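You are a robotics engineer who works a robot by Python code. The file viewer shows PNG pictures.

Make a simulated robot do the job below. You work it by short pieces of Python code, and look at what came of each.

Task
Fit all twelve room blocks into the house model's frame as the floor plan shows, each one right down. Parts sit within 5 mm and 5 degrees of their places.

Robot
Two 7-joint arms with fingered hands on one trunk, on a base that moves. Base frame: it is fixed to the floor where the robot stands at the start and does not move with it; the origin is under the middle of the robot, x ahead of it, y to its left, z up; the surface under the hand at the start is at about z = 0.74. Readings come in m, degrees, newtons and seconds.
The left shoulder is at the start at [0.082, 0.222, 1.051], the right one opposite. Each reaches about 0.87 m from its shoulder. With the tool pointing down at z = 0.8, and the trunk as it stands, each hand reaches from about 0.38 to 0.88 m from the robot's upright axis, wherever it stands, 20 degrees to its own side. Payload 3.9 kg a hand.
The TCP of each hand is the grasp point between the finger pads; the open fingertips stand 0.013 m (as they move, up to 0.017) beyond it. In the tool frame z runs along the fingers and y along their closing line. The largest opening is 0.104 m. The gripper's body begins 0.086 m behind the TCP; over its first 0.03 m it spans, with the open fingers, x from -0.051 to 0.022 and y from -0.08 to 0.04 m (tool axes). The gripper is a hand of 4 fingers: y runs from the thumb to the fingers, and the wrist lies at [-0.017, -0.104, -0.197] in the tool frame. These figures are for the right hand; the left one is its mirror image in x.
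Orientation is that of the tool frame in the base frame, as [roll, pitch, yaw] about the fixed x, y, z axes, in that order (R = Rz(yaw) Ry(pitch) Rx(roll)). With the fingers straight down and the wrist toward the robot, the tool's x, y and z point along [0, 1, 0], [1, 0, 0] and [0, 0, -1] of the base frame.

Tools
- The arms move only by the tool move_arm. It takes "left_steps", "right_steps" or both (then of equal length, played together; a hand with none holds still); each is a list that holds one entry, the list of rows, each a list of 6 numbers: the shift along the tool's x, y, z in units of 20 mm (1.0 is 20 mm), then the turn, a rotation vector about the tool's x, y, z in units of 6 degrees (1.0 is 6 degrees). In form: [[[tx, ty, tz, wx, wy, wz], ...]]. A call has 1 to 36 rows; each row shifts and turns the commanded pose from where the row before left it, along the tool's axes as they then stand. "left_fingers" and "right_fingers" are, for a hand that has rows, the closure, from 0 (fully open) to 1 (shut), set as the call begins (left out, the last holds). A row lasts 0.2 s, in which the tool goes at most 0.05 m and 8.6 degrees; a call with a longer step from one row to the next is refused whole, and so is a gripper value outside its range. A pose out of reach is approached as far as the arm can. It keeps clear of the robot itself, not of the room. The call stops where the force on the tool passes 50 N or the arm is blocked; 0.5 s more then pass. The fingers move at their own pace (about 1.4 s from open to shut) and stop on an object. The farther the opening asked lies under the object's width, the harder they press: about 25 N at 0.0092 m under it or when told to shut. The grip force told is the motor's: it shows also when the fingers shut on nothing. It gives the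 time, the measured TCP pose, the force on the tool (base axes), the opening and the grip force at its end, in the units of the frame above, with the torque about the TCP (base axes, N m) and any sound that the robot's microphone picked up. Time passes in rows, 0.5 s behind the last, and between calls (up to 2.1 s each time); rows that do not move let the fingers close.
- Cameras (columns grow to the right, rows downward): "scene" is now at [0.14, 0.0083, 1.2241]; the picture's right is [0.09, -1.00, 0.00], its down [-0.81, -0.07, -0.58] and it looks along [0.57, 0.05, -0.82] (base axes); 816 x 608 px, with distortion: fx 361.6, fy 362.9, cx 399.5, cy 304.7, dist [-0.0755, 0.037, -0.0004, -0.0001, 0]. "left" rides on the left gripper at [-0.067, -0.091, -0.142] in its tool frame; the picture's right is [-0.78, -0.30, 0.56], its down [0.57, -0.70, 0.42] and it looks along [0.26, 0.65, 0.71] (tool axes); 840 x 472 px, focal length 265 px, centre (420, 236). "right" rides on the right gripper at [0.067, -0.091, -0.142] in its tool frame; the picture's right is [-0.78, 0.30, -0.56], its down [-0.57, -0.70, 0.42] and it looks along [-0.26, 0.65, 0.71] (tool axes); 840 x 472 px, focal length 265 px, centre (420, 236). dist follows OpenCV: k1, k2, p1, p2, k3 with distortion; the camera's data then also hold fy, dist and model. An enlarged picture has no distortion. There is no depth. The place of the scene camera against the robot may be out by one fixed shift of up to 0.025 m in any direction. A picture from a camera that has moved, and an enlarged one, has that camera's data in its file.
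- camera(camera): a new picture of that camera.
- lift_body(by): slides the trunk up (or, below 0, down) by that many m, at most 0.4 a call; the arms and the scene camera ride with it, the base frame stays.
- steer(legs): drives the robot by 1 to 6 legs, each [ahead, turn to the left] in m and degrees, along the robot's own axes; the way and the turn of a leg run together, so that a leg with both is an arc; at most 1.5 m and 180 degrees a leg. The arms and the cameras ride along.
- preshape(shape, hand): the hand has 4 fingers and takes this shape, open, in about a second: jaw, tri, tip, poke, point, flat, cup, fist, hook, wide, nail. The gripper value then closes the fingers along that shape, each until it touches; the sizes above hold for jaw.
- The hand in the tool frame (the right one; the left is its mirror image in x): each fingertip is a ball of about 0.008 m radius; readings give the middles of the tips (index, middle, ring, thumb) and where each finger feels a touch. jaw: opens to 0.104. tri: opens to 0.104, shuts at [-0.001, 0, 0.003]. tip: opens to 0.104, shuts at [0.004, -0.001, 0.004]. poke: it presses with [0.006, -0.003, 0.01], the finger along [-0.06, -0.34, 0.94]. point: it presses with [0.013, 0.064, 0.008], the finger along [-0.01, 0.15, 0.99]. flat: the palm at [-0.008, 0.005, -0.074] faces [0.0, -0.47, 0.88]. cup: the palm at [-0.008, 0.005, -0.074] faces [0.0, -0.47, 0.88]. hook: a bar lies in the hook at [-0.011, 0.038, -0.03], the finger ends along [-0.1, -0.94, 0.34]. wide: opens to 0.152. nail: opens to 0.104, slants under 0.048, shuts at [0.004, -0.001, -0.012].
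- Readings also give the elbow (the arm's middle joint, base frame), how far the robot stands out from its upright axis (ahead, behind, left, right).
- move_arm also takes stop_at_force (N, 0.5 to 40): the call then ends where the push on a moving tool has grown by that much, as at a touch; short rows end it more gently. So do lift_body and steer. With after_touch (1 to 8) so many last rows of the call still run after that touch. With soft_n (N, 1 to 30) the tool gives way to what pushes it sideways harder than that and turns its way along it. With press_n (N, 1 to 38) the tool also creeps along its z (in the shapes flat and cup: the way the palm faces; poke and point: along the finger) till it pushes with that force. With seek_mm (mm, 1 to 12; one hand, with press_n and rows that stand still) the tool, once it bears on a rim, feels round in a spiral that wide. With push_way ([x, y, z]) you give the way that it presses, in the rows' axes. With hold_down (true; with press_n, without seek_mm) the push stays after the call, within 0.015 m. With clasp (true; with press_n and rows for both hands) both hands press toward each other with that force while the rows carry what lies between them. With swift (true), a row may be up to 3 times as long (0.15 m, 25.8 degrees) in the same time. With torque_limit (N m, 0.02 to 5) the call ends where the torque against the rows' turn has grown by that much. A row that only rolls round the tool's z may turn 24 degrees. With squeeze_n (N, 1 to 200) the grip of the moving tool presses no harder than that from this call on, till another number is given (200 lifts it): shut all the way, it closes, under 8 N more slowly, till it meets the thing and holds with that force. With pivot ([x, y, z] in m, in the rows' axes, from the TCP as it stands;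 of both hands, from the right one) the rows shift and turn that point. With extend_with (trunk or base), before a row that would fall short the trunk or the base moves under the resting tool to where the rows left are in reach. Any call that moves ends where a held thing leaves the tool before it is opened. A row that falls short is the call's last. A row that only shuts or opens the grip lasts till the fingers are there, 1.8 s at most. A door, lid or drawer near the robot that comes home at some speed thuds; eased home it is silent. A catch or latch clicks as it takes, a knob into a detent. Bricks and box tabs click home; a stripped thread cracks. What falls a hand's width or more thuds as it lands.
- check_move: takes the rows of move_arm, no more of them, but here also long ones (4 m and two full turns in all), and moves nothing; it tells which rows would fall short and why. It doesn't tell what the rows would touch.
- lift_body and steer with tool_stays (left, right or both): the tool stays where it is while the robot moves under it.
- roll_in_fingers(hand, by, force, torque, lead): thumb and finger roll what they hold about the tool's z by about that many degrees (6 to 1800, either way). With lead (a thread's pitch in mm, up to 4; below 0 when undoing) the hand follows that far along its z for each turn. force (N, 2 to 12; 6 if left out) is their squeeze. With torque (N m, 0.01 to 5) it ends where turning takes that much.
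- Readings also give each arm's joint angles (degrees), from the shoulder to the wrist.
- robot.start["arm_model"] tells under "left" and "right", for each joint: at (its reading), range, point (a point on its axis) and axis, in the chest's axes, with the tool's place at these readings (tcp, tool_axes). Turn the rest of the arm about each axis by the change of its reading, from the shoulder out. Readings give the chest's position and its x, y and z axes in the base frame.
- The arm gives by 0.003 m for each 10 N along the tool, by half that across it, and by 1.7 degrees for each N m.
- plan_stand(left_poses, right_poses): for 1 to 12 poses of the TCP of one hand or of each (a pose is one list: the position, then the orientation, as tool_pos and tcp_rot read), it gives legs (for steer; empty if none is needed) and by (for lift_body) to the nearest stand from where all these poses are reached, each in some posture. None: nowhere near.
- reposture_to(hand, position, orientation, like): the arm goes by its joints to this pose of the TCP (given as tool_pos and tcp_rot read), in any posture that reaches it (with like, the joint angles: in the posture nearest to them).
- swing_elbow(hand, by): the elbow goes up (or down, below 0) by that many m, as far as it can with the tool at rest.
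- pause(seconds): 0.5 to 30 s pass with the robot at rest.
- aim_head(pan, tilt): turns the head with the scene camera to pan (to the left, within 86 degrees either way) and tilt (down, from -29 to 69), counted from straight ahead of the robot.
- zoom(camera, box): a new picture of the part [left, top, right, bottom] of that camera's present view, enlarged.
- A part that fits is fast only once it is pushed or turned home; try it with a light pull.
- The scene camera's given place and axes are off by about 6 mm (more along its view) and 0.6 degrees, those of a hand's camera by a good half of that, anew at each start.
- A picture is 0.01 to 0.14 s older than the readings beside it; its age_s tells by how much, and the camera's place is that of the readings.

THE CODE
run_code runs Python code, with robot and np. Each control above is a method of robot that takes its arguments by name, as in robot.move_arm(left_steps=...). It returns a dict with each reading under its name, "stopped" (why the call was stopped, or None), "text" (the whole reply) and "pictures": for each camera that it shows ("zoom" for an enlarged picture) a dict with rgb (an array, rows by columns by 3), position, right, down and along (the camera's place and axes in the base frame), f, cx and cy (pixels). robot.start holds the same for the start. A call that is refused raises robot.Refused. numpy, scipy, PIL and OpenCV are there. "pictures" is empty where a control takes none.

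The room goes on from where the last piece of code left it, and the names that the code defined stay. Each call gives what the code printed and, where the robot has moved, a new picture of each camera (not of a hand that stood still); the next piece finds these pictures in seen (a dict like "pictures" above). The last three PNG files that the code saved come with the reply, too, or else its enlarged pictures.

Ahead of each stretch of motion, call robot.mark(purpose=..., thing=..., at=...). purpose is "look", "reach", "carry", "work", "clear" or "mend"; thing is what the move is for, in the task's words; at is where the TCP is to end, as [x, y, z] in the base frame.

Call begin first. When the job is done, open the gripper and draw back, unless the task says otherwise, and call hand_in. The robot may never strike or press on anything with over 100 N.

Request:
begin()

```text
The code runs in /workdir/runs/start0.
time_s: 0.0
left_tool_pos: [0.4718, 0.2066, 0.9883]
left_tcp_rot: [180.0, 0.0, 89.9]
left_contact_force: [0.6, 0.3, 0.3]
left_torque: [0.0, -0.01, 0.0]
left_finger_gap: 0.1037
left_gripper_force: 0.0
left_shape: jaw
left_fingertips: [[-0.0116, 0.058, 0.0029], [0.0108, 0.0603, 0.004], [0.035, 0.06, -0.0004], [0.0001, -0.0599, 0.0012]]
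left_joint angles: [35.5, 52.6, -7.0, 141.3, 55.2, -115.1, 54.8]
left_elbow: [0.2442, 0.4308, 0.9304]
right_tool_pos: [0.5472, -0.2618, 0.9834]
right_tcp_rot: [180.0, 0.0, 89.9]
right_contact_force: [0.1, 0.7, 0.1]
right_torque: [-0.02, -0.01, -0.01]
right_finger_gap: 0.1036
right_gripper_force: 0.1
right_shape: jaw
right_fingertips: [[0.0127, 0.0592, 0.0021], [-0.0107, 0.0597, 0.0048], [-0.035, 0.0596, -0.0014], [-0.0001, -0.0603, 0.0008]]
right_joint angles: [36.8, 38.4, -1.6, 124.0, 39.0, -115.1, 32.1]
right_elbow: [0.269, -0.382, 0.8937]
trunk travel left (down, up): [-0.5, 0.44]
robot x, y, heading: [0.0005, 0.0006, 0.1]
stands out: [0.624, 0.235, 0.507, 0.455]
chest position: [0.0006, 0.0006, 1.0468]
chest axes: [[1.0, 0.0, -0.0002], [0.0, 1.0, 0.0], [0.0002, 0.0, 1.0]]
head pan, tilt: [5.3, 54.8]
at 0 s; pictures: scene, right, left
```

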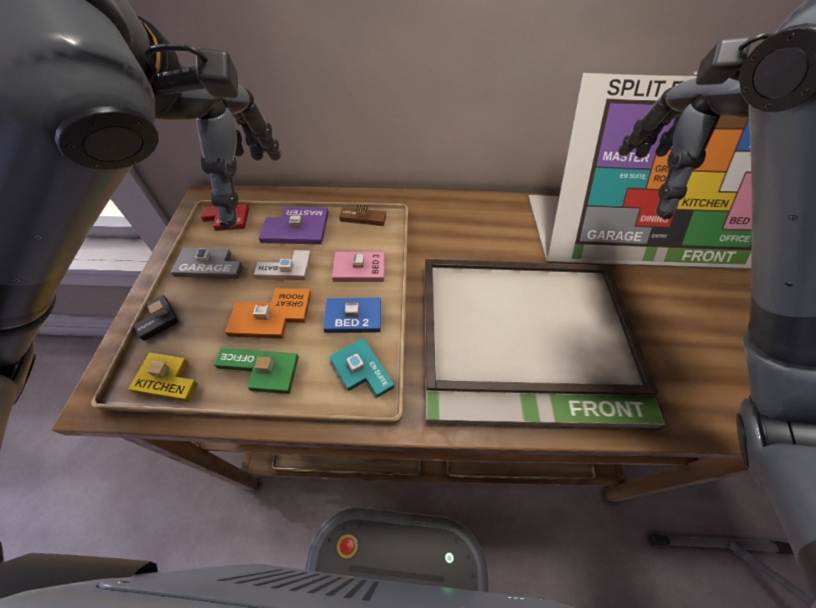

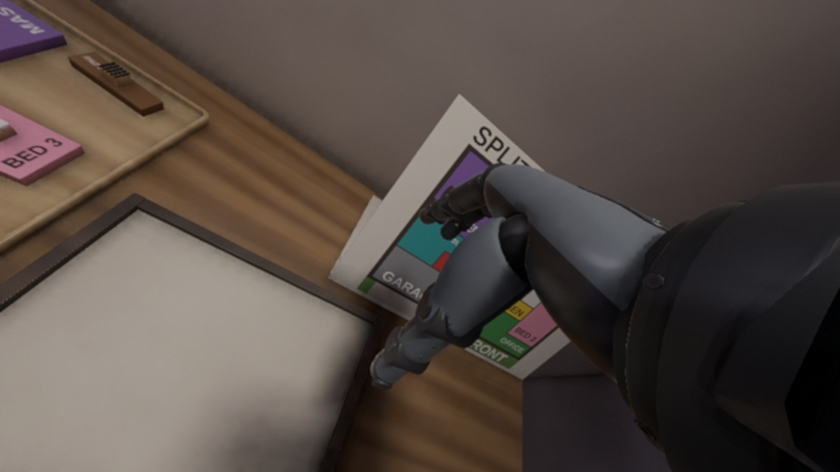

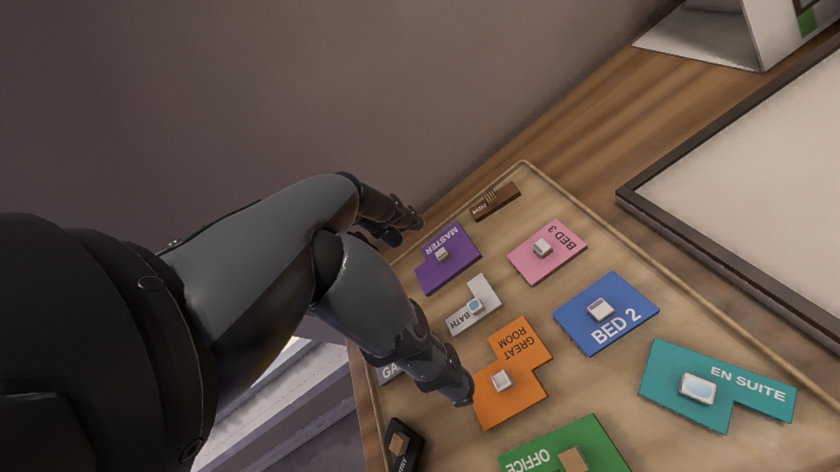

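```python
import json
from PIL import Image
print(robot.start.keys())
for k,v in robot.start.items():
    if k not in('pictures','text'): print(k,v)
for k,p in robot.start['pictures'].items():
    print(k,{a:(b if a!='rgb' else b.shape) for a,b in p.items()})
def save(p,name): Image.fromarray(p['rgb']).save(name)
z1=robot.zoom(camera='scene',box=[540,60,780,280]); 
z2=robot.zoom(camera='scene',box=[80,180,420,430]); 
z3=robot.zoom(camera='scene',box=[400,230,690,440]); 
for z in (z1,z2,z3):
    print(z['text']); print({a:(b if a!='rgb' else b.shape) for a,b in z['pictures']['zoom'].items()})
```

```text
dict_keys(['stopped', 'text', 'time_s', 'left_tool_pos', 'left_tcp_rot', 'left_contact_force', 'left_torque', 'left_finger_gap', 'left_gripper_force', 'left_shape', 'left_fingertips', 'left_joint angles', 'left_elbow', 'right_tool_pos', 'right_tcp_rot', 'right_contact_force', 'right_torque', 'right_finger_gap', 'right_gripper_force', 'right_shape', 'right_fingertips', 'right_joint angles', 'right_elbow', 'trunk travel left (down, up)', 'robot x, y, heading', 'stands out', 'chest position', 'chest axes', 'head pan, tilt', 'pictures', 'arm_model'])
stopped None
time_s 0.0
left_tool_pos [0.4718, 0.2066, 0.9883]
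left_tcp_rot [180.0, 0.0, 89.9]
left_contact_force [0.6, 0.3, 0.3]
left_torque [0.0, -0.01, 0.0]
left_finger_gap 0.1037
left_gripper_force 0.0
left_shape jaw
left_fingertips [[-0.0116, 0.058, 0.0029], [0.0108, 0.0603, 0.004], [0.035, 0.06, -0.0004], [0.0001, -0.0599, 0.0012]]
left_joint angles [35.5, 52.6, -7.0, 141.3, 55.2, -115.1, 54.8]
left_elbow [0.2442, 0.4308, 0.9304]
right_tool_pos [0.5472, -0.2618, 0.9834]
right_tcp_rot [180.0, 0.0, 89.9]
right_contact_force [0.1, 0.7, 0.1]
right_torque [-0.02, -0.01, -0.01]
right_finger_gap 0.1036
right_gripper_force 0.1
right_shape jaw
right_fingertips [[0.0127, 0.0592, 0.0021], [-0.0107, 0.0597, 0.0048], [-0.035, 0.0596, -0.0014], [-0.0001, -0.0603, 0.0008]]
right_joint angles [36.8, 38.4, -1.6, 124.0, 39.0, -115.1, 32.1]
right_elbow [0.269, -0.382, 0.8937]
trunk travel left (down, up) [-0.5, 0.44]
robot x, y, heading [0.0005, 0.0006, 0.1]
stands out [0.624, 0.235, 0.507, 0.455]
chest position [0.0006, 0.0006, 1.0468]
chest axes [[1.0, 0.0, -0.0002], [0.0, 1.0, 0.0], [0.0002, 0.0, 1.0]]
head pan, tilt [5.3, 54.8]
arm_model {'left': {'at': [35.47, 52.62, -6.95, 141.25, 55.18, -115.05, 54.75], 'range': [[-66.0, 170.0], [-23.0, 147.0], [-147.0, 147.0], [2.0, 144.0], [-164.0, 164.0], [-115.0, 115.0], [-172.0, 172.0]], 'point': [[0.0698, 0.1535, 0.0001], [0.0818, 0.2219, 0.0037], [0.1228, 0.287, -0.0364], [0.2438, 0.4314, -0.1161], [0.2901, 0.3589, -0.0427], [0.3679, 0.223, 0.1388], [0.401, 0.223, 0.0949]], 'axis': [[0.0, -0.9553, -0.2955], [0.8144, -0.1715, 0.5544], [-0.4729, -0.7499, 0.4626], [0.2354, -0.6134, -0.7538], [-0.1626, 0.7398, -0.6528], [-0.6522, -0.5771, -0.4916], [-0.6019, 0.0, 0.7986]], 'slides': [False, False, False, False, False, False, False], 'tcp': [0.4724, 0.2062, -0.0577], 'tool_axes': [[0.0, 1.0, 0.0], [1.0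, 0.0, 0.0001], [0.0001, 0.0, -1.0]]}, 'right': {'at': [36.75, 38.36, -1.59, 124.03, 39.03, -115.14, 32.15], 'range': [[-66.0, 170.0], [-23.0, 147.0], [-147.0, 147.0], [2.0, 144.0], [-164.0, 164.0], [-115.0, 115.0], [-172.0, 172.0]], 'point': [[0.0698, -0.1535, 0.0001], [0.0821, -0.2219, 0.004], [0.1305, -0.2709, -0.0487], [0.2675, -0.3796, -0.155], [0.3336, -0.3377, -0.0734], [0.4424, -0.2781, 0.1319], [0.4755, -0.2781, 0.088]], 'axis': [[0.0, -0.9553, 0.2955], [-0.8012, -0.1768, -0.5717], [0.558, -0.5659, -0.6069], [-0.1939, -0.8001, 0.5677], [0.3564, 0.4817, 0.8006], [0.4249, -0.8467, 0.3203], [0.6018, 0.0, -0.7986]], 'slides': [False, False, False, False, False, False, False], 'tcp': [0.5468, -0.2614, -0.0646], 'tool_axes': [[0.0, 1.0, 0.0], [1.0, 0.0, 0.0], [0.0, 0.0, -1.0]]}}
scene {'position': array([0.14  , 0.0083, 1.2241]), 'right': array([ 0.0918, -0.9958,  0.    ]), 'down': array([-0.8134, -0.075 , -0.5768]), 'along': array([ 0.5744,  0.053 , -0.8169]), 'f': 361.6, 'cx': 399.5, 'cy': 304.7, 'fy': 362.9, 'dist': array([-0.0755,  0.037 , -0.0004, -0.0001,  0.    ]), 'model': 'radial', 'age_s': 0.05, 'rgb': (608, 816, 3)}
right {'position': array([ 0.4564, -0.1956,  1.1243]), 'right': array([ 0.2964, -0.7759,  0.5569]), 'down': array([-0.7012, -0.5726, -0.4246]), 'along': array([ 0.6484, -0.2647, -0.7138]), 'f': 265.3, 'cx': 420.0, 'cy': 236.0, 'age_s': 0.022, 'rgb': (472, 840, 3)}
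left {'position': array([0.3819, 0.1408, 1.1321]), 'right': array([-0.2965, -0.7758, -0.5569]), 'down': array([-0.7022,  0.5723, -0.4233]), 'along': array([ 0.6473,  0.2655, -0.7145]), 'f': 265.3, 'cx': 420.0, 'cy': 236.0, 'age_s': 0.026, 'rgb': (472, 840, 3)}
2.65 times; it has an f, cx and cy of its own
{'position': array([0.14  , 0.0083, 1.2241]), 'right': array([ 0.0918, -0.9958,  0.    ]), 'down': array([-0.8134, -0.075 , -0.5768]), 'along': array([ 0.5744,  0.053 , -0.8169]), 'f': 958.4, 'cx': -304.3, 'cy': 671.3, 'age_s': 0.05, 'rgb': (606, 816, 3)}
2.31 times; it has an f, cx and cy of its own
{'position': array([0.14  , 0.0083, 1.2241]), 'right': array([ 0.0918, -0.9958,  0.    ]), 'down': array([-0.8134, -0.075 , -0.5768]), 'along': array([ 0.5744,  0.053 , -0.8169]), 'f': 836.0, 'cx': 768.1, 'cy': 301.6, 'age_s': 0.05, 'rgb': (606, 816, 3)}
2.71 times; it has an f, cx and cy of its own
{'position': array([0.14  , 0.0083, 1.2241]), 'right': array([ 0.0918, -0.9958,  0.    ]), 'down': array([-0.8134, -0.075 , -0.5768]), 'along': array([ 0.5744,  0.053 , -0.8169]), 'f': 978.8, 'cx': -1.5, 'cy': 217.3, 'age_s': 0.05, 'rgb': (606, 816, 3)}
at 0 s; pictures: 002_zoom.png, 003_zoom.png, 004_zoom.png
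```

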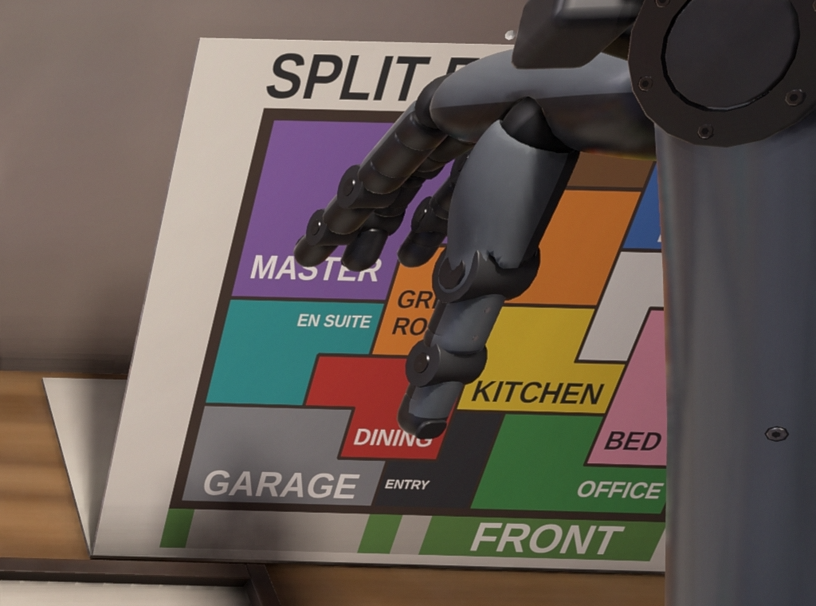

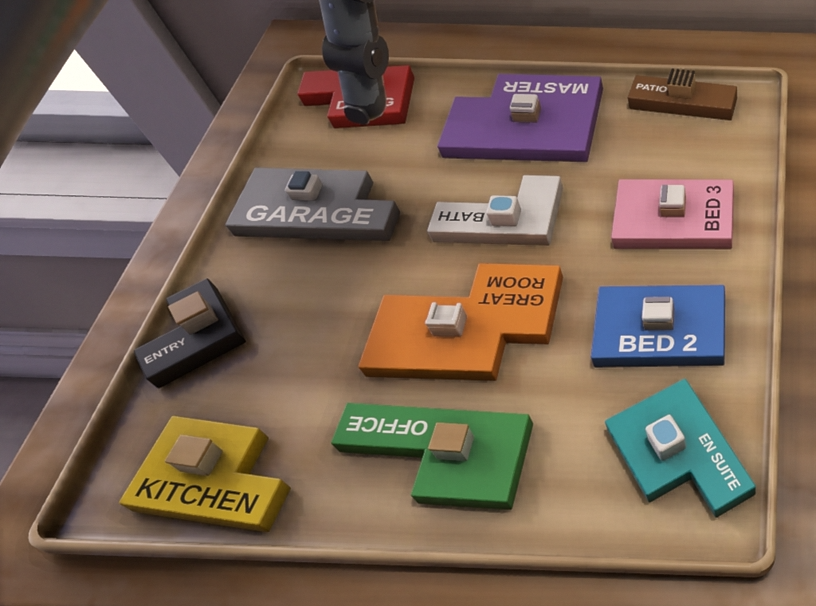

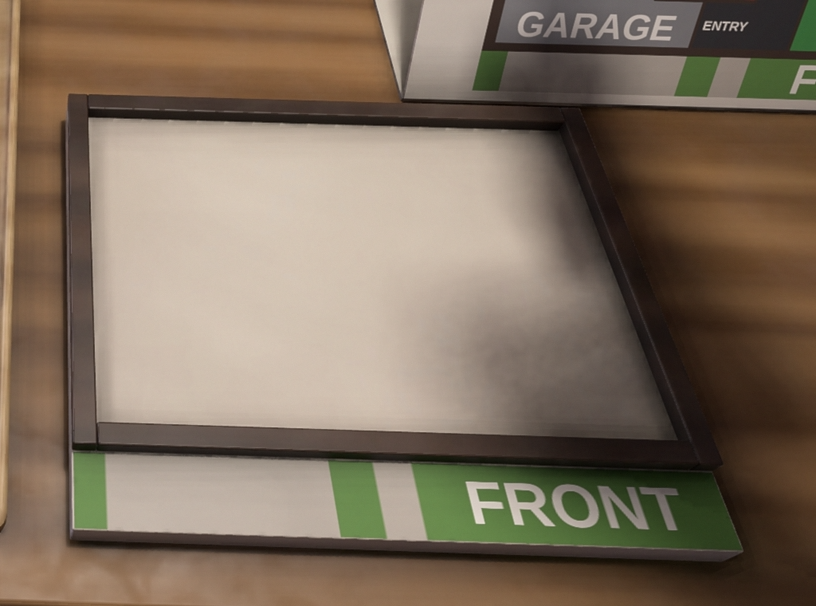

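```python
z=robot.zoom(camera='right',box=[320,80,620,400]); Image.fromarray(z['pictures']['zoom']['rgb']).save('a.png')
z=robot.zoom(camera='left',box=[400,160,680,370]); Image.fromarray(z['pictures']['zoom']['rgb']).save('b.png')
z=robot.zoom(camera='left',box=[560,260,840,470]); Image.fromarray(z['pictures']['zoom']['rgb']).save('c.png')
```

```text
at 0 s; pictures: a.png, b.png, c.png
```

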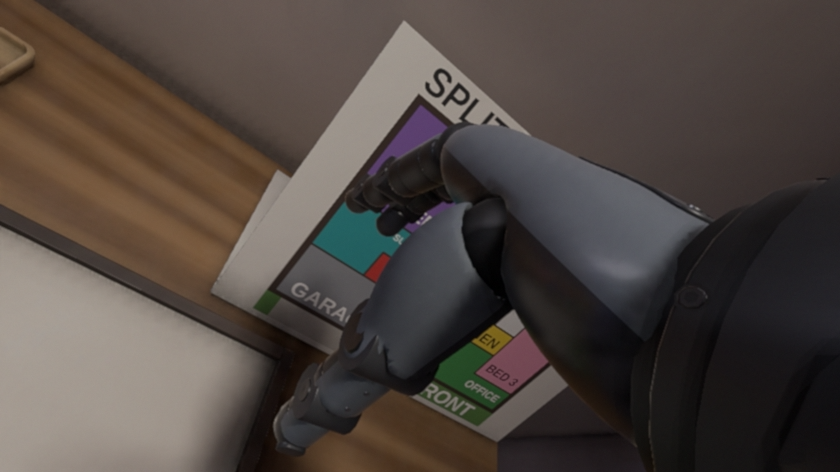

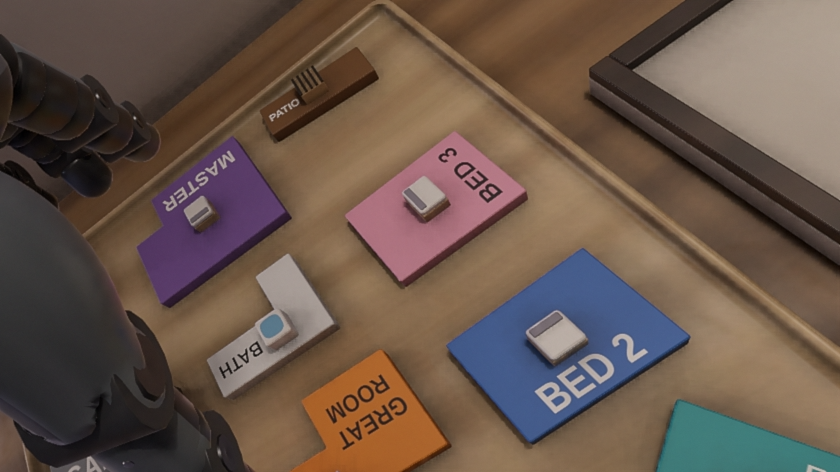

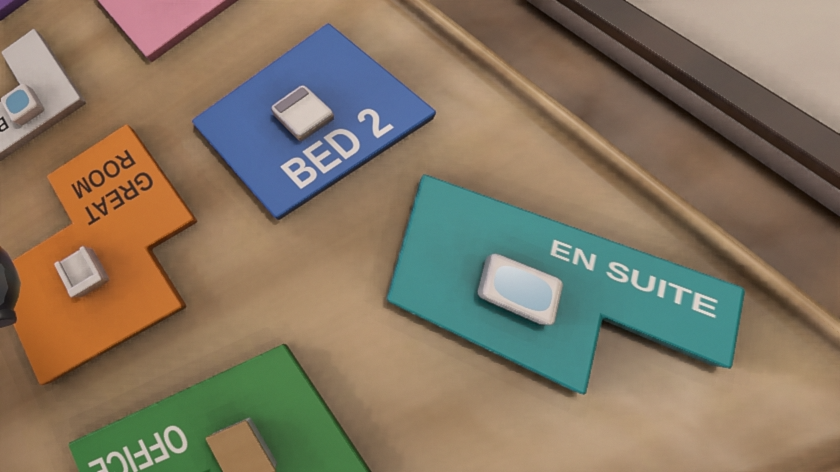

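```python
import cv2
from PIL import ImageDraw
from scipy.spatial.transform import Rotation as Rot
np.set_printoptions(precision=4,suppress=True,linewidth=160)
def proj(p,P):
    P=np.asarray(P,float); d=P-p['position']
    x=d@p['right']; y=d@p['down']; z=d@p['along']
    a=x/z; b=y/z
    if p.get('dist') is not None:
        k1,k2,p1,p2,k3=p['dist']; r2=a*a+b*b; s=1+k1*r2+k2*r2**2+k3*r2**3
        a,b=a*s+2*p1*a*b+p2*(r2+2*a*a), b*s+p1*(r2+2*b*b)+2*p2*a*b
    return np.stack([p['cx']+p['f']*a,p['cy']+p.get('fy',p['f'])*b],-1)
def ray(p,uv):
    uv=np.asarray(uv,float)
    a=(uv[...,0]-p['cx'])/p['f']; b=(uv[...,1]-p['cy'])/p.get('fy',p['f'])
    if p.get('dist') is not None:
        k1,k2,p1,p2,k3=p['dist']; a0,b0=a.copy(),b.copy()
        for i in range(20):
            r2=a*a+b*b; s=1+k1*r2+k2*r2**2+k3*r2**3
            a,b=(a0-2*p1*a*b-p2*(r2+2*a*a))/s,(b0-p1*(r2+2*b*b)-2*p2*a*b)/s
    return a[...,None]*p['right']+b[...,None]*p['down']+p['along']
def unproj(p,uv,z):
    r=ray(p,uv); t=(z-p['position'][2])/r[...,2]
    return p['position']+r*t[...,None]
def rect(p,z,x0,x1,y0,y1,res=0.0005,grid=0.05):
    xs=np.arange(x1,x0,-res); ys=np.arange(y1,y0,-res)
    X,Y=np.meshgrid(xs,ys,indexing='ij')
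    uv=proj(p,np.stack([X,Y,np.full_like(X,z)],-1)).astype(np.float32)
    im=cv2.remap(p['rgb'],uv[...,0],uv[...,1],cv2.INTER_CUBIC)
    I=Image.fromarray(im)
    if grid:
        d=ImageDraw.Draw(I)
        for x in np.arange(np.ceil(x0/grid)*grid,x1,grid):
            v=(x1-x)/res; d.line([(0,v),(10,v)],fill='yellow'); d.text((12,v-5),'%.2f'%x,fill='yellow')
        for y in np.arange(np.ceil(y0/grid)*grid,y1,grid):
            u=(y1-y)/res; d.line([(u,0),(u,10)],fill='yellow'); d.text((u-10,12),'%.2f'%y,fill='yellow')
    return I
ZT=z2['pictures']['zoom']; ZF=z3['pictures']['zoom']; ZP=z1['pictures']['zoom']
S0=robot.start['pictures']
rect(ZT,0.755,0.28,0.78,0.0,0.56).save('a.png')
rect(ZF,0.76,0.26,0.66,-0.38,0.04).save('b.png')
rect(S0['left'],0.755,0.28,0.78,0.0,0.56).save('c.png')
```

```text
at 0 s; pictures: a.png, b.png, c.png
```

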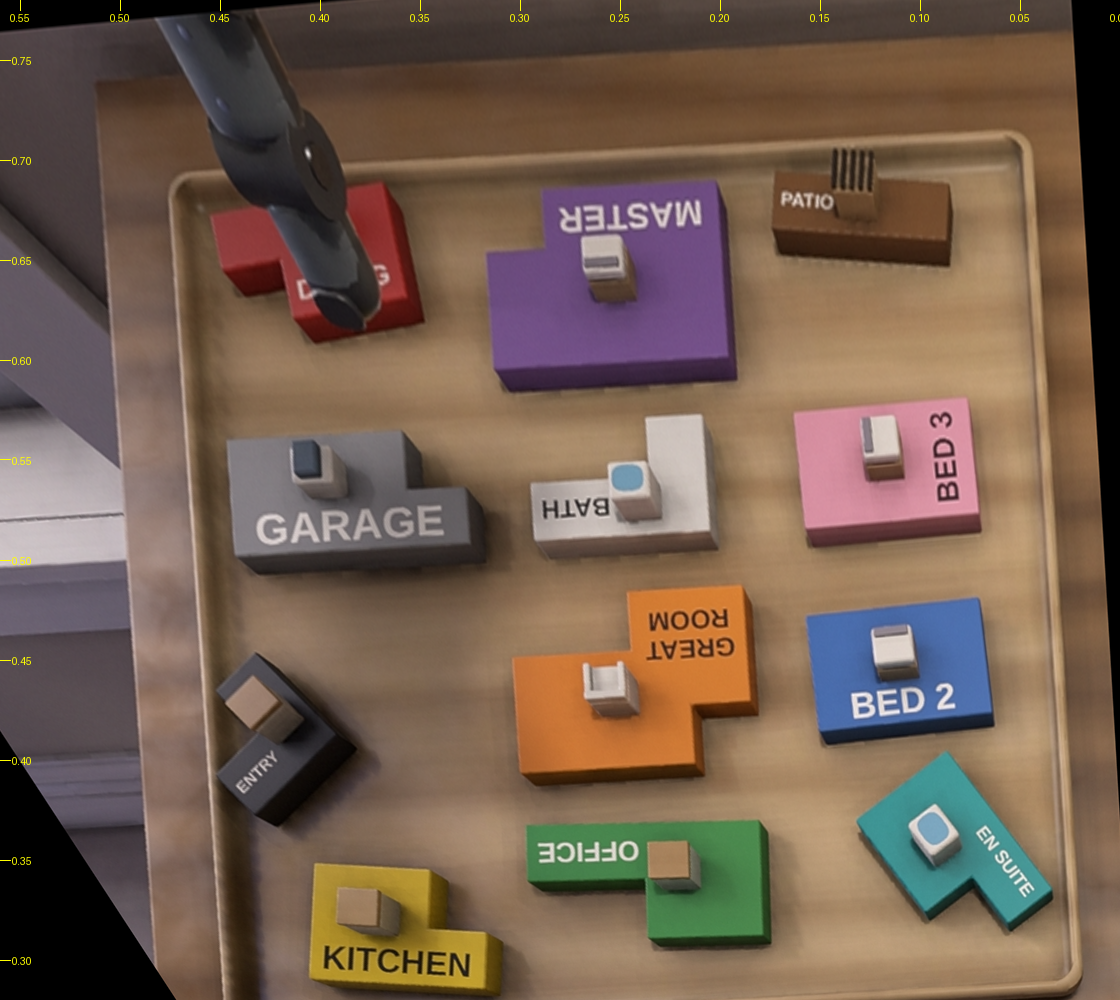

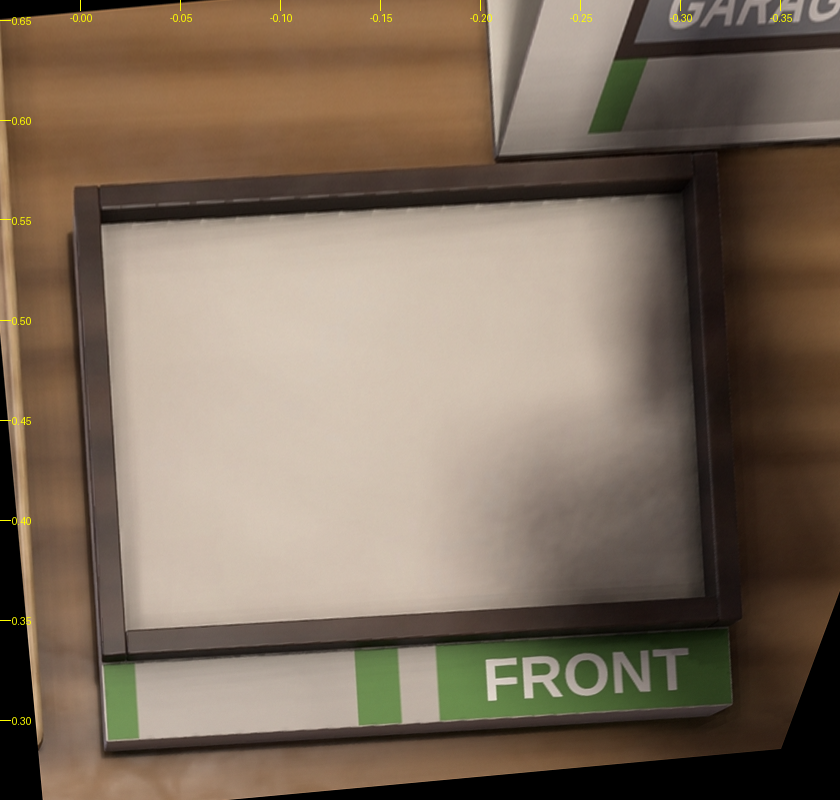

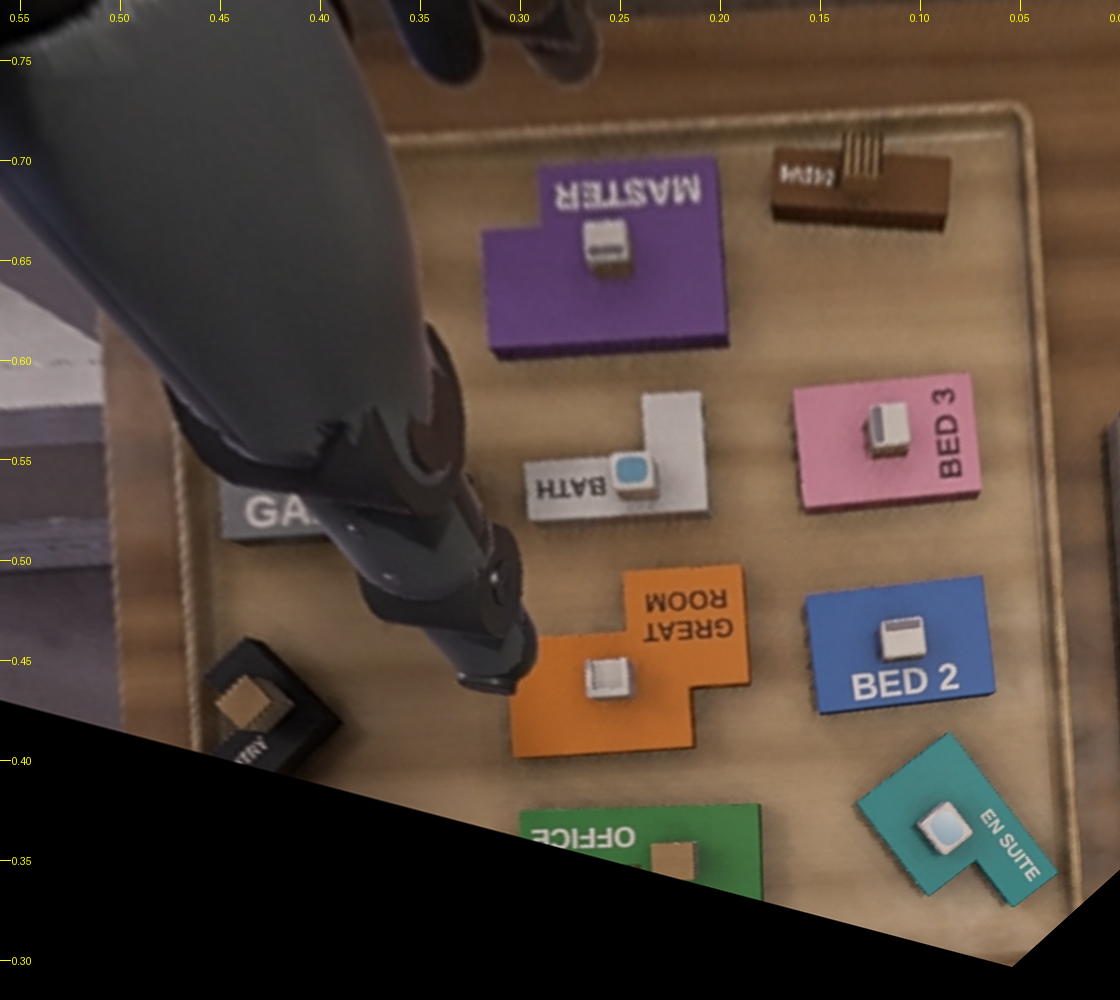

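```python
import time, os, pickle
def hires(cam,box,mag=6):
    W,H=(816,608) if cam=='scene' else (840,472)
    bw,bh=W/mag,H/mag
    l,t,r,b=box
    l=max(l,0);t=max(t,0);r=min(r,W);b=min(b,H)
    nx=max(1,int(np.ceil((r-l-bw)/(bw*0.88)))+1); ny=max(1,int(np.ceil((b-t-bh)/(bh*0.88)))+1)
    xs=np.linspace(l,r-bw,nx) if nx>1 else [min(max((l+r-bw)/2,0),W-bw)]
    ys=np.linspace(t,b-bh,ny) if ny>1 else [min(max((t+b-bh)/2,0),H-bh)]
    tiles=[]
    for y in ys:
        for x in xs:
            z=robot.zoom(camera=cam,box=[float(x),float(y),float(x+bw),float(y+bh)])
            tiles.append(z['pictures']['zoom'])
    return mosaic(tiles)
def mosaic(tiles):
    f=max(t['f'] for t in tiles)
    a0=min(-t['cx']/t['f'] for t in tiles); a1=max((t['rgb'].shape[1]-t['cx'])/t['f'] for t in tiles)
    b0=min(-t['cy']/t['f'] for t in tiles); b1=max((t['rgb'].shape[0]-t['cy'])/t['f'] for t in tiles)
    cx=-a0*f; cy=-b0*f; W=int((a1-a0)*f); H=int((b1-b0)*f)
    acc=np.zeros((H,W,3),np.float32); ws=np.zeros((H,W),np.float32)
    for t in tiles:
        s=f/t['f']; h,w=t['rgb'].shape[:2]
        # pixel-index coordinates: centre of pixel i is at i+0.5 in cx units
        M=np.array([[s,0,cx-s*t['cx']+0.5*s-0.5],[0,s,cy-s*t['cy']+0.5*s-0.5]])
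        wt=np.minimum.outer(np.minimum(np.arange(h),np.arange(h)[::-1]),np.minimum(np.arange(w),np.arange(w)[::-1])).astype(np.float32)
        wt=np.clip(wt-1,0,40)+1e-4
        ww=cv2.warpAffine(wt,M,(W,H),flags=cv2.INTER_LINEAR)
        acc+=cv2.warpAffine(t['rgb'].astype(np.float32),M,(W,H),flags=cv2.INTER_LINEAR,borderMode=cv2.BORDER_REPLICATE)*ww[...,None]; ws+=ww
    im=(acc/np.maximum(ws,1e-6)[...,None]).clip(0,255).astype(np.uint8)
    p={k:tiles[0][k] for k in('position','right','down','along')}
    p.update(f=f,cx=cx-0.5,cy=cy-0.5,rgb=im,tiles=[(t['f'],t['cx'],t['cy']) for t in tiles])
    return p
t=time.time()
HS0=hires('scene',[85,185,680,435]); print(time.time()-t,HS0['rgb'].shape,HS0['f'],len(HS0['tiles']))
t=time.time()
HL0=hires('left',[340,60,840,472]); print(time.time()-t,HL0['rgb'].shape,HL0['f'],len(HL0['tiles']))
HR0=hires('right',[0,0,400,472]); print(time.time()-t,HR0['rgb'].shape,HR0['f'],len(HR0['tiles']))
Image.fromarray(HS0['rgb'][:,:2100]).save('a.png')
Image.fromarray(HL0['rgb']).save('b.png')
Image.fromarray(HR0['rgb']).save('c.png')
```

```text
26.881648540496826 (1557, 3683, 3) 2154.0 15
32.48686456680298 (2472, 3000, 3) 1591.8 24
68.02086544036865 (2832, 2400, 3) 1591.8 28
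at 0 s; pictures: none, as the robot has not moved
```

View /workdir/runs/start0/a.png

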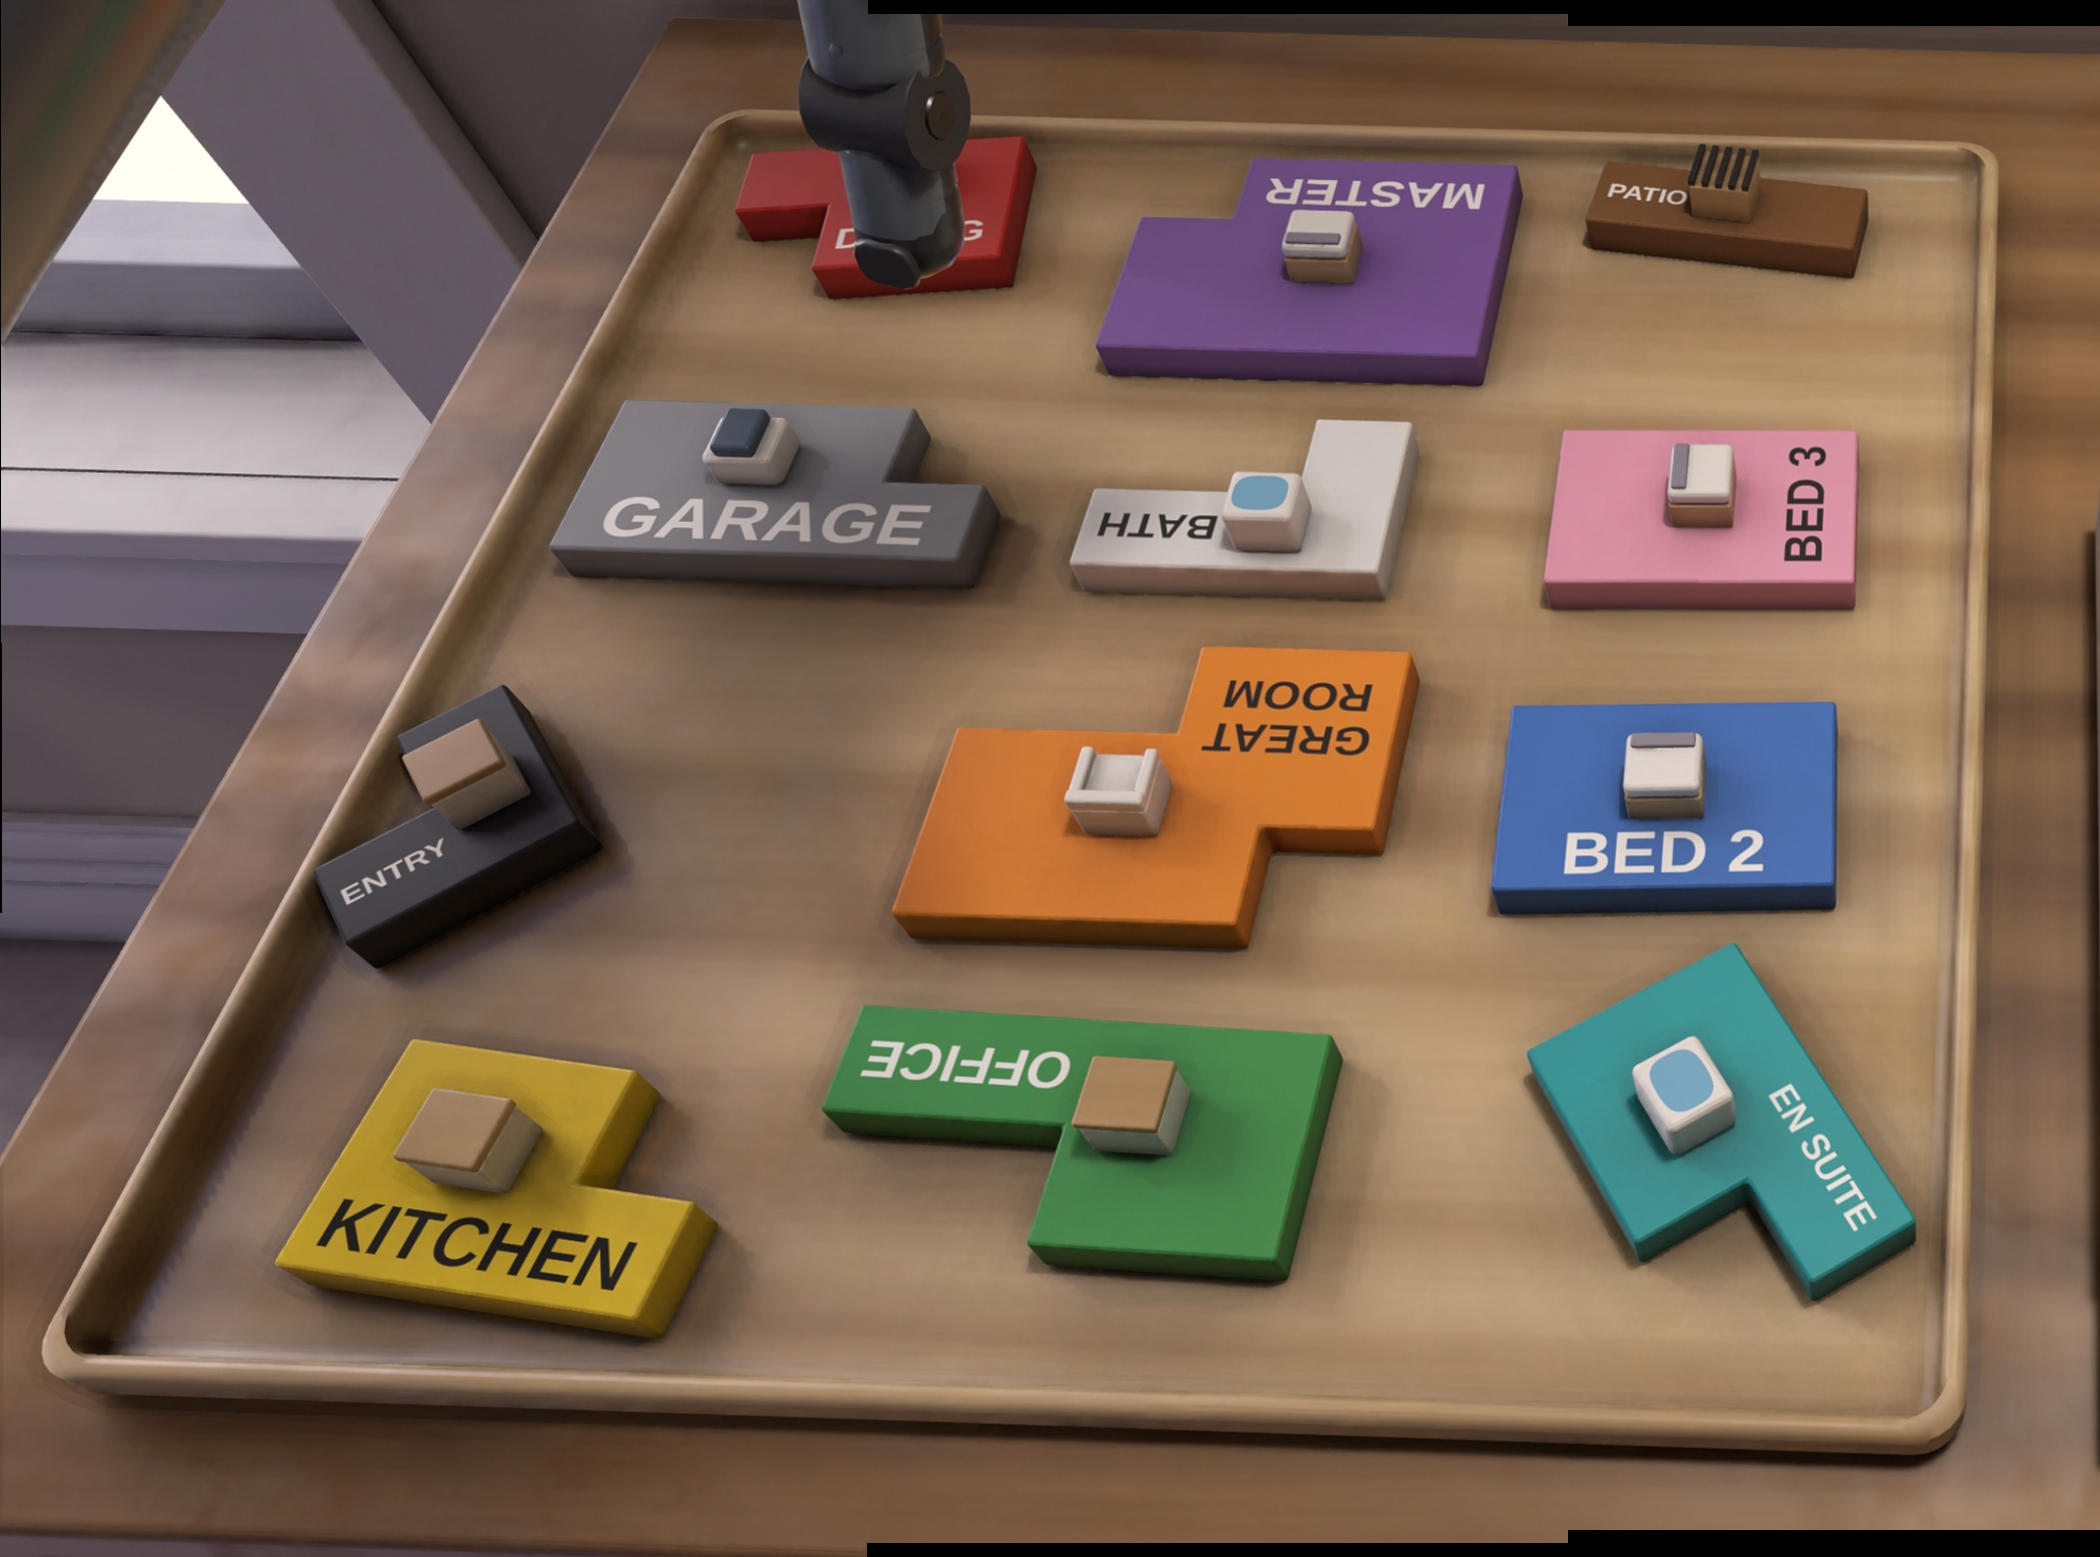

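View /workdir/runs/start0/b.png

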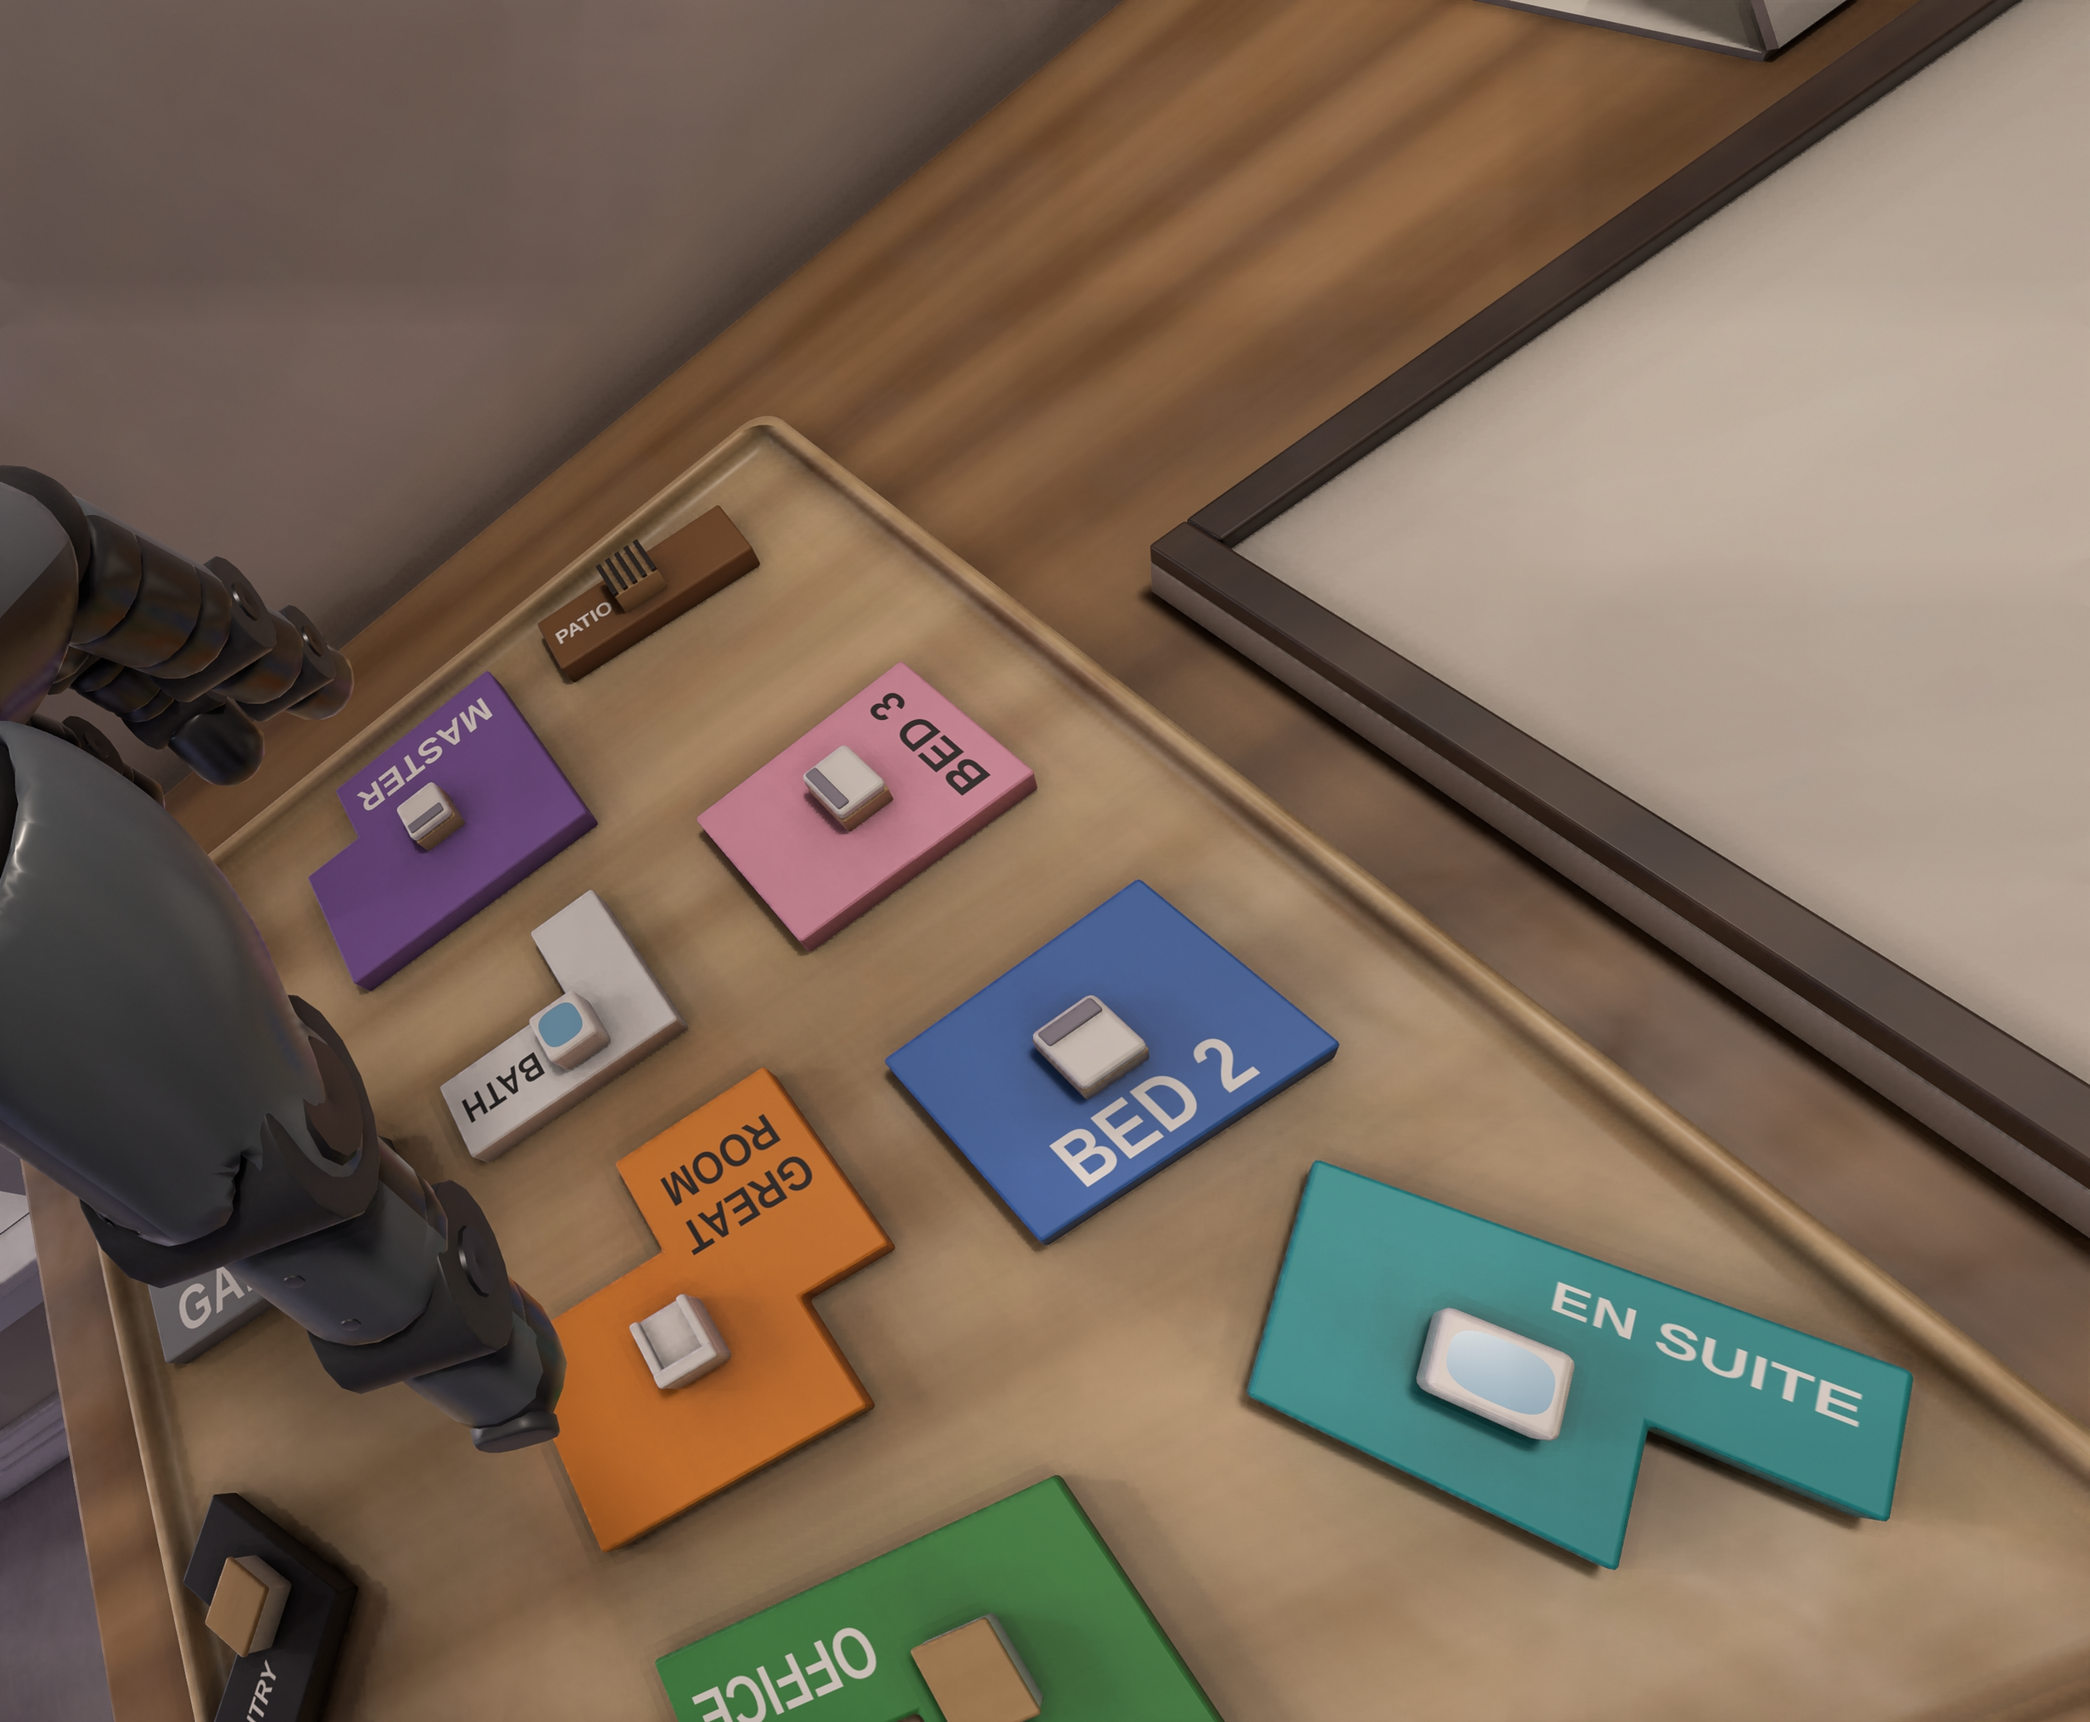

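```python
from scipy.optimize import least_squares
from scipy import ndimage as ndi
POLY=dict(
 MASTER=[(0,0),(4,0),(4,2),(3,2),(3,3),(0,3)],
 PATIO=[(4,0),(7,0),(7,1),(4,1)],
 BED2=[(7,0),(10,0),(10,2),(7,2)],
 BATH=[(7,2),(10,2),(10,3),(8,3),(8,4),(7,4)],
 BED3=[(8,3),(10,3),(10,6),(8,6)],
 GREAT=[(4,1),(7,1),(7,3),(5,3),(5,4),(3,4),(3,2),(4,2)],
 ENSUITE=[(0,3),(3,3),(3,4),(2,4),(2,5),(0,5)],
 KITCHEN=[(5,3),(7,3),(7,4),(8,4),(8,5),(5,5)],
 GARAGE=[(0,5),(3,5),(3,6),(4,6),(4,7),(0,7)],
 ENTRY=[(5,5),(6,5),(6,7),(4,7),(4,6),(5,6)],
 OFFICE=[(6,5),(8,5),(8,6),(10,6),(10,7),(6,7)],
 DINING=[(2,4),(5,4),(5,6),(3,6),(3,5),(2,5)])
NAMES=list(POLY)
N_=None
PIX=dict(
 MASTER=[(1477,357),(1096,346),(1140,217),(1234,218),(1251,158),(1517,165)],
 PATIO=[(1604,162),(1868,189),(1855,247),(1586,219)],
 BED2=[(1513,706),(1837,702),(1834,884),(1491,888)],
 BATH=[(1378,571),(1071,563),(1093,488),N_,(1317,420),(1412,422)],
 BED3=[(1544,579),(1562,430),(1858,432),(1855,582)],
 GREAT=[(1235,924),(892,911),(957,728),(1179,734),(1203,646),(1412,652),(1374,830),(1259,827)],
 ENSUITE=[(1735,943),(1916,1219),(1813,1279),(1747,1180),(1637,1241),(1527,1054)],
 KITCHEN=[(413,1039),(636,1070),(578,1185),(694,1202),(634,1319),(275,1263)],
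 GARAGE=[(626,400),(915,408),(884,482),(984,485),(956,560),(550,547)],
 ENTRY=[(398,736),(503,685),(580,819),(351,942),(314,872),N_],
 OFFICE=[(1277,1259),(1027,1243),(1066,1123),(822,1109),(863,1005),(1331,1035)],
 DINING=[(753,153),(1024,136),(1000,256),(812,268),(829,204),(735,210)])
def cellxy(P):
    P=np.asarray(P,float); return np.stack([3.5-P[...,1],5-P[...,0]],-1)
def centroid(Q):
    x,y=Q.T; x1,y1=np.roll(x,-1),np.roll(y,-1); cr=x*y1-x1*y; A=cr.sum()/2
    return np.array([((x+x1)*cr).sum(),((y+y1)*cr).sum()])/(6*A),A
CEN={};LOC={};OUT={};NRM={}
for n,P in POLY.items():
    Q=cellxy(P); c,A=centroid(Q); CEN[n]=c; LOC[n]=Q-c
    e=np.roll(Q,-1,0)-Q; e/=np.linalg.norm(e,axis=1)[:,None]
    nr=np.stack([e[:,1],-e[:,0]],1)*np.sign(A)
    NRM[n]=nr; OUT[n]=nr+np.roll(nr,1,0)
def R2(a): return np.array([[np.cos(a),-np.sin(a)],[np.sin(a),np.cos(a)]])
def poly_local(n,c,g): return LOC[n]*c-OUT[n]*g
def poly3(n,pose,z,c,g):
    Q=poly_local(n,c,g)@R2(pose[2]).T+pose[:2]
    return np.c_[Q,np.full(len(Q),z)]
init={}
for n in NAMES:
    idx=[i for i,q in enumerate(PIX[n]) if q]
    W=unproj(HS0,np.array([PIX[n][i] for i in idx],float),0.755)[:,:2]
    L=LOC[n][idx]; O=OUT[n][idx]
    best=None
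    for a0 in(0,1.5,3.1,-1.5):
        r=least_squares(lambda v:((L*v[3]-O*v[4])@R2(v[2]).T+v[:2]-W).ravel(),[*W.mean(0),a0,0.03,0.001])
        if r.x[3]>0 and (best is None or r.cost<best.cost): best=r
    init[n]=best.x[:3].copy(); print(n,best.x[:2],np.degrees(best.x[2]).round(1),(best.x[3:]*1000).round(2),np.abs(best.fun).max().round(4))
Image.fromarray(HS0['rgb'][400:1557,2050:]).resize((1225,868)).save('a.png')
Image.fromarray(HR0['rgb']).resize((800,944)).save('b.png')
```

```text
MASTER [0.6397 0.2528] -176.6 [29.24 -0.34] 0.0006
PATIO [0.677  0.1294] -3.2 [30.11  1.1 ] 0.0005
BED2 [0.4479 0.1101] 6.2 [29.84  1.07] 0.0001
BATH [0.5342 0.2426] 183.4 [29.55  0.54] 0.0007
BED3 [0.5484 0.1165] 95.0 [30.39  1.65] 0.0006
GREAT [0.4372 0.2421] -176.8 [29.56  0.58] 0.0007
ENSUITE [0.3592 0.0839] -52.4 [29.22  0.69] 0.0004
KITCHEN [0.3145 0.3659] -3.1 [29.67  0.72] 0.0008
GARAGE [0.5314 0.3915] 3.2 [29.72  0.75] 0.0005
ENTRY [0.4134 0.4246] 45.3 [29.95  1.21] 0.0004
OFFICE [0.3453 0.2278] 181.5 [29.72  0.97] 0.0005
DINING [0.6559 0.3997] 11.1 [30.2   1.07] 0.0006
at 0 s; pictures: a.png, b.png
```

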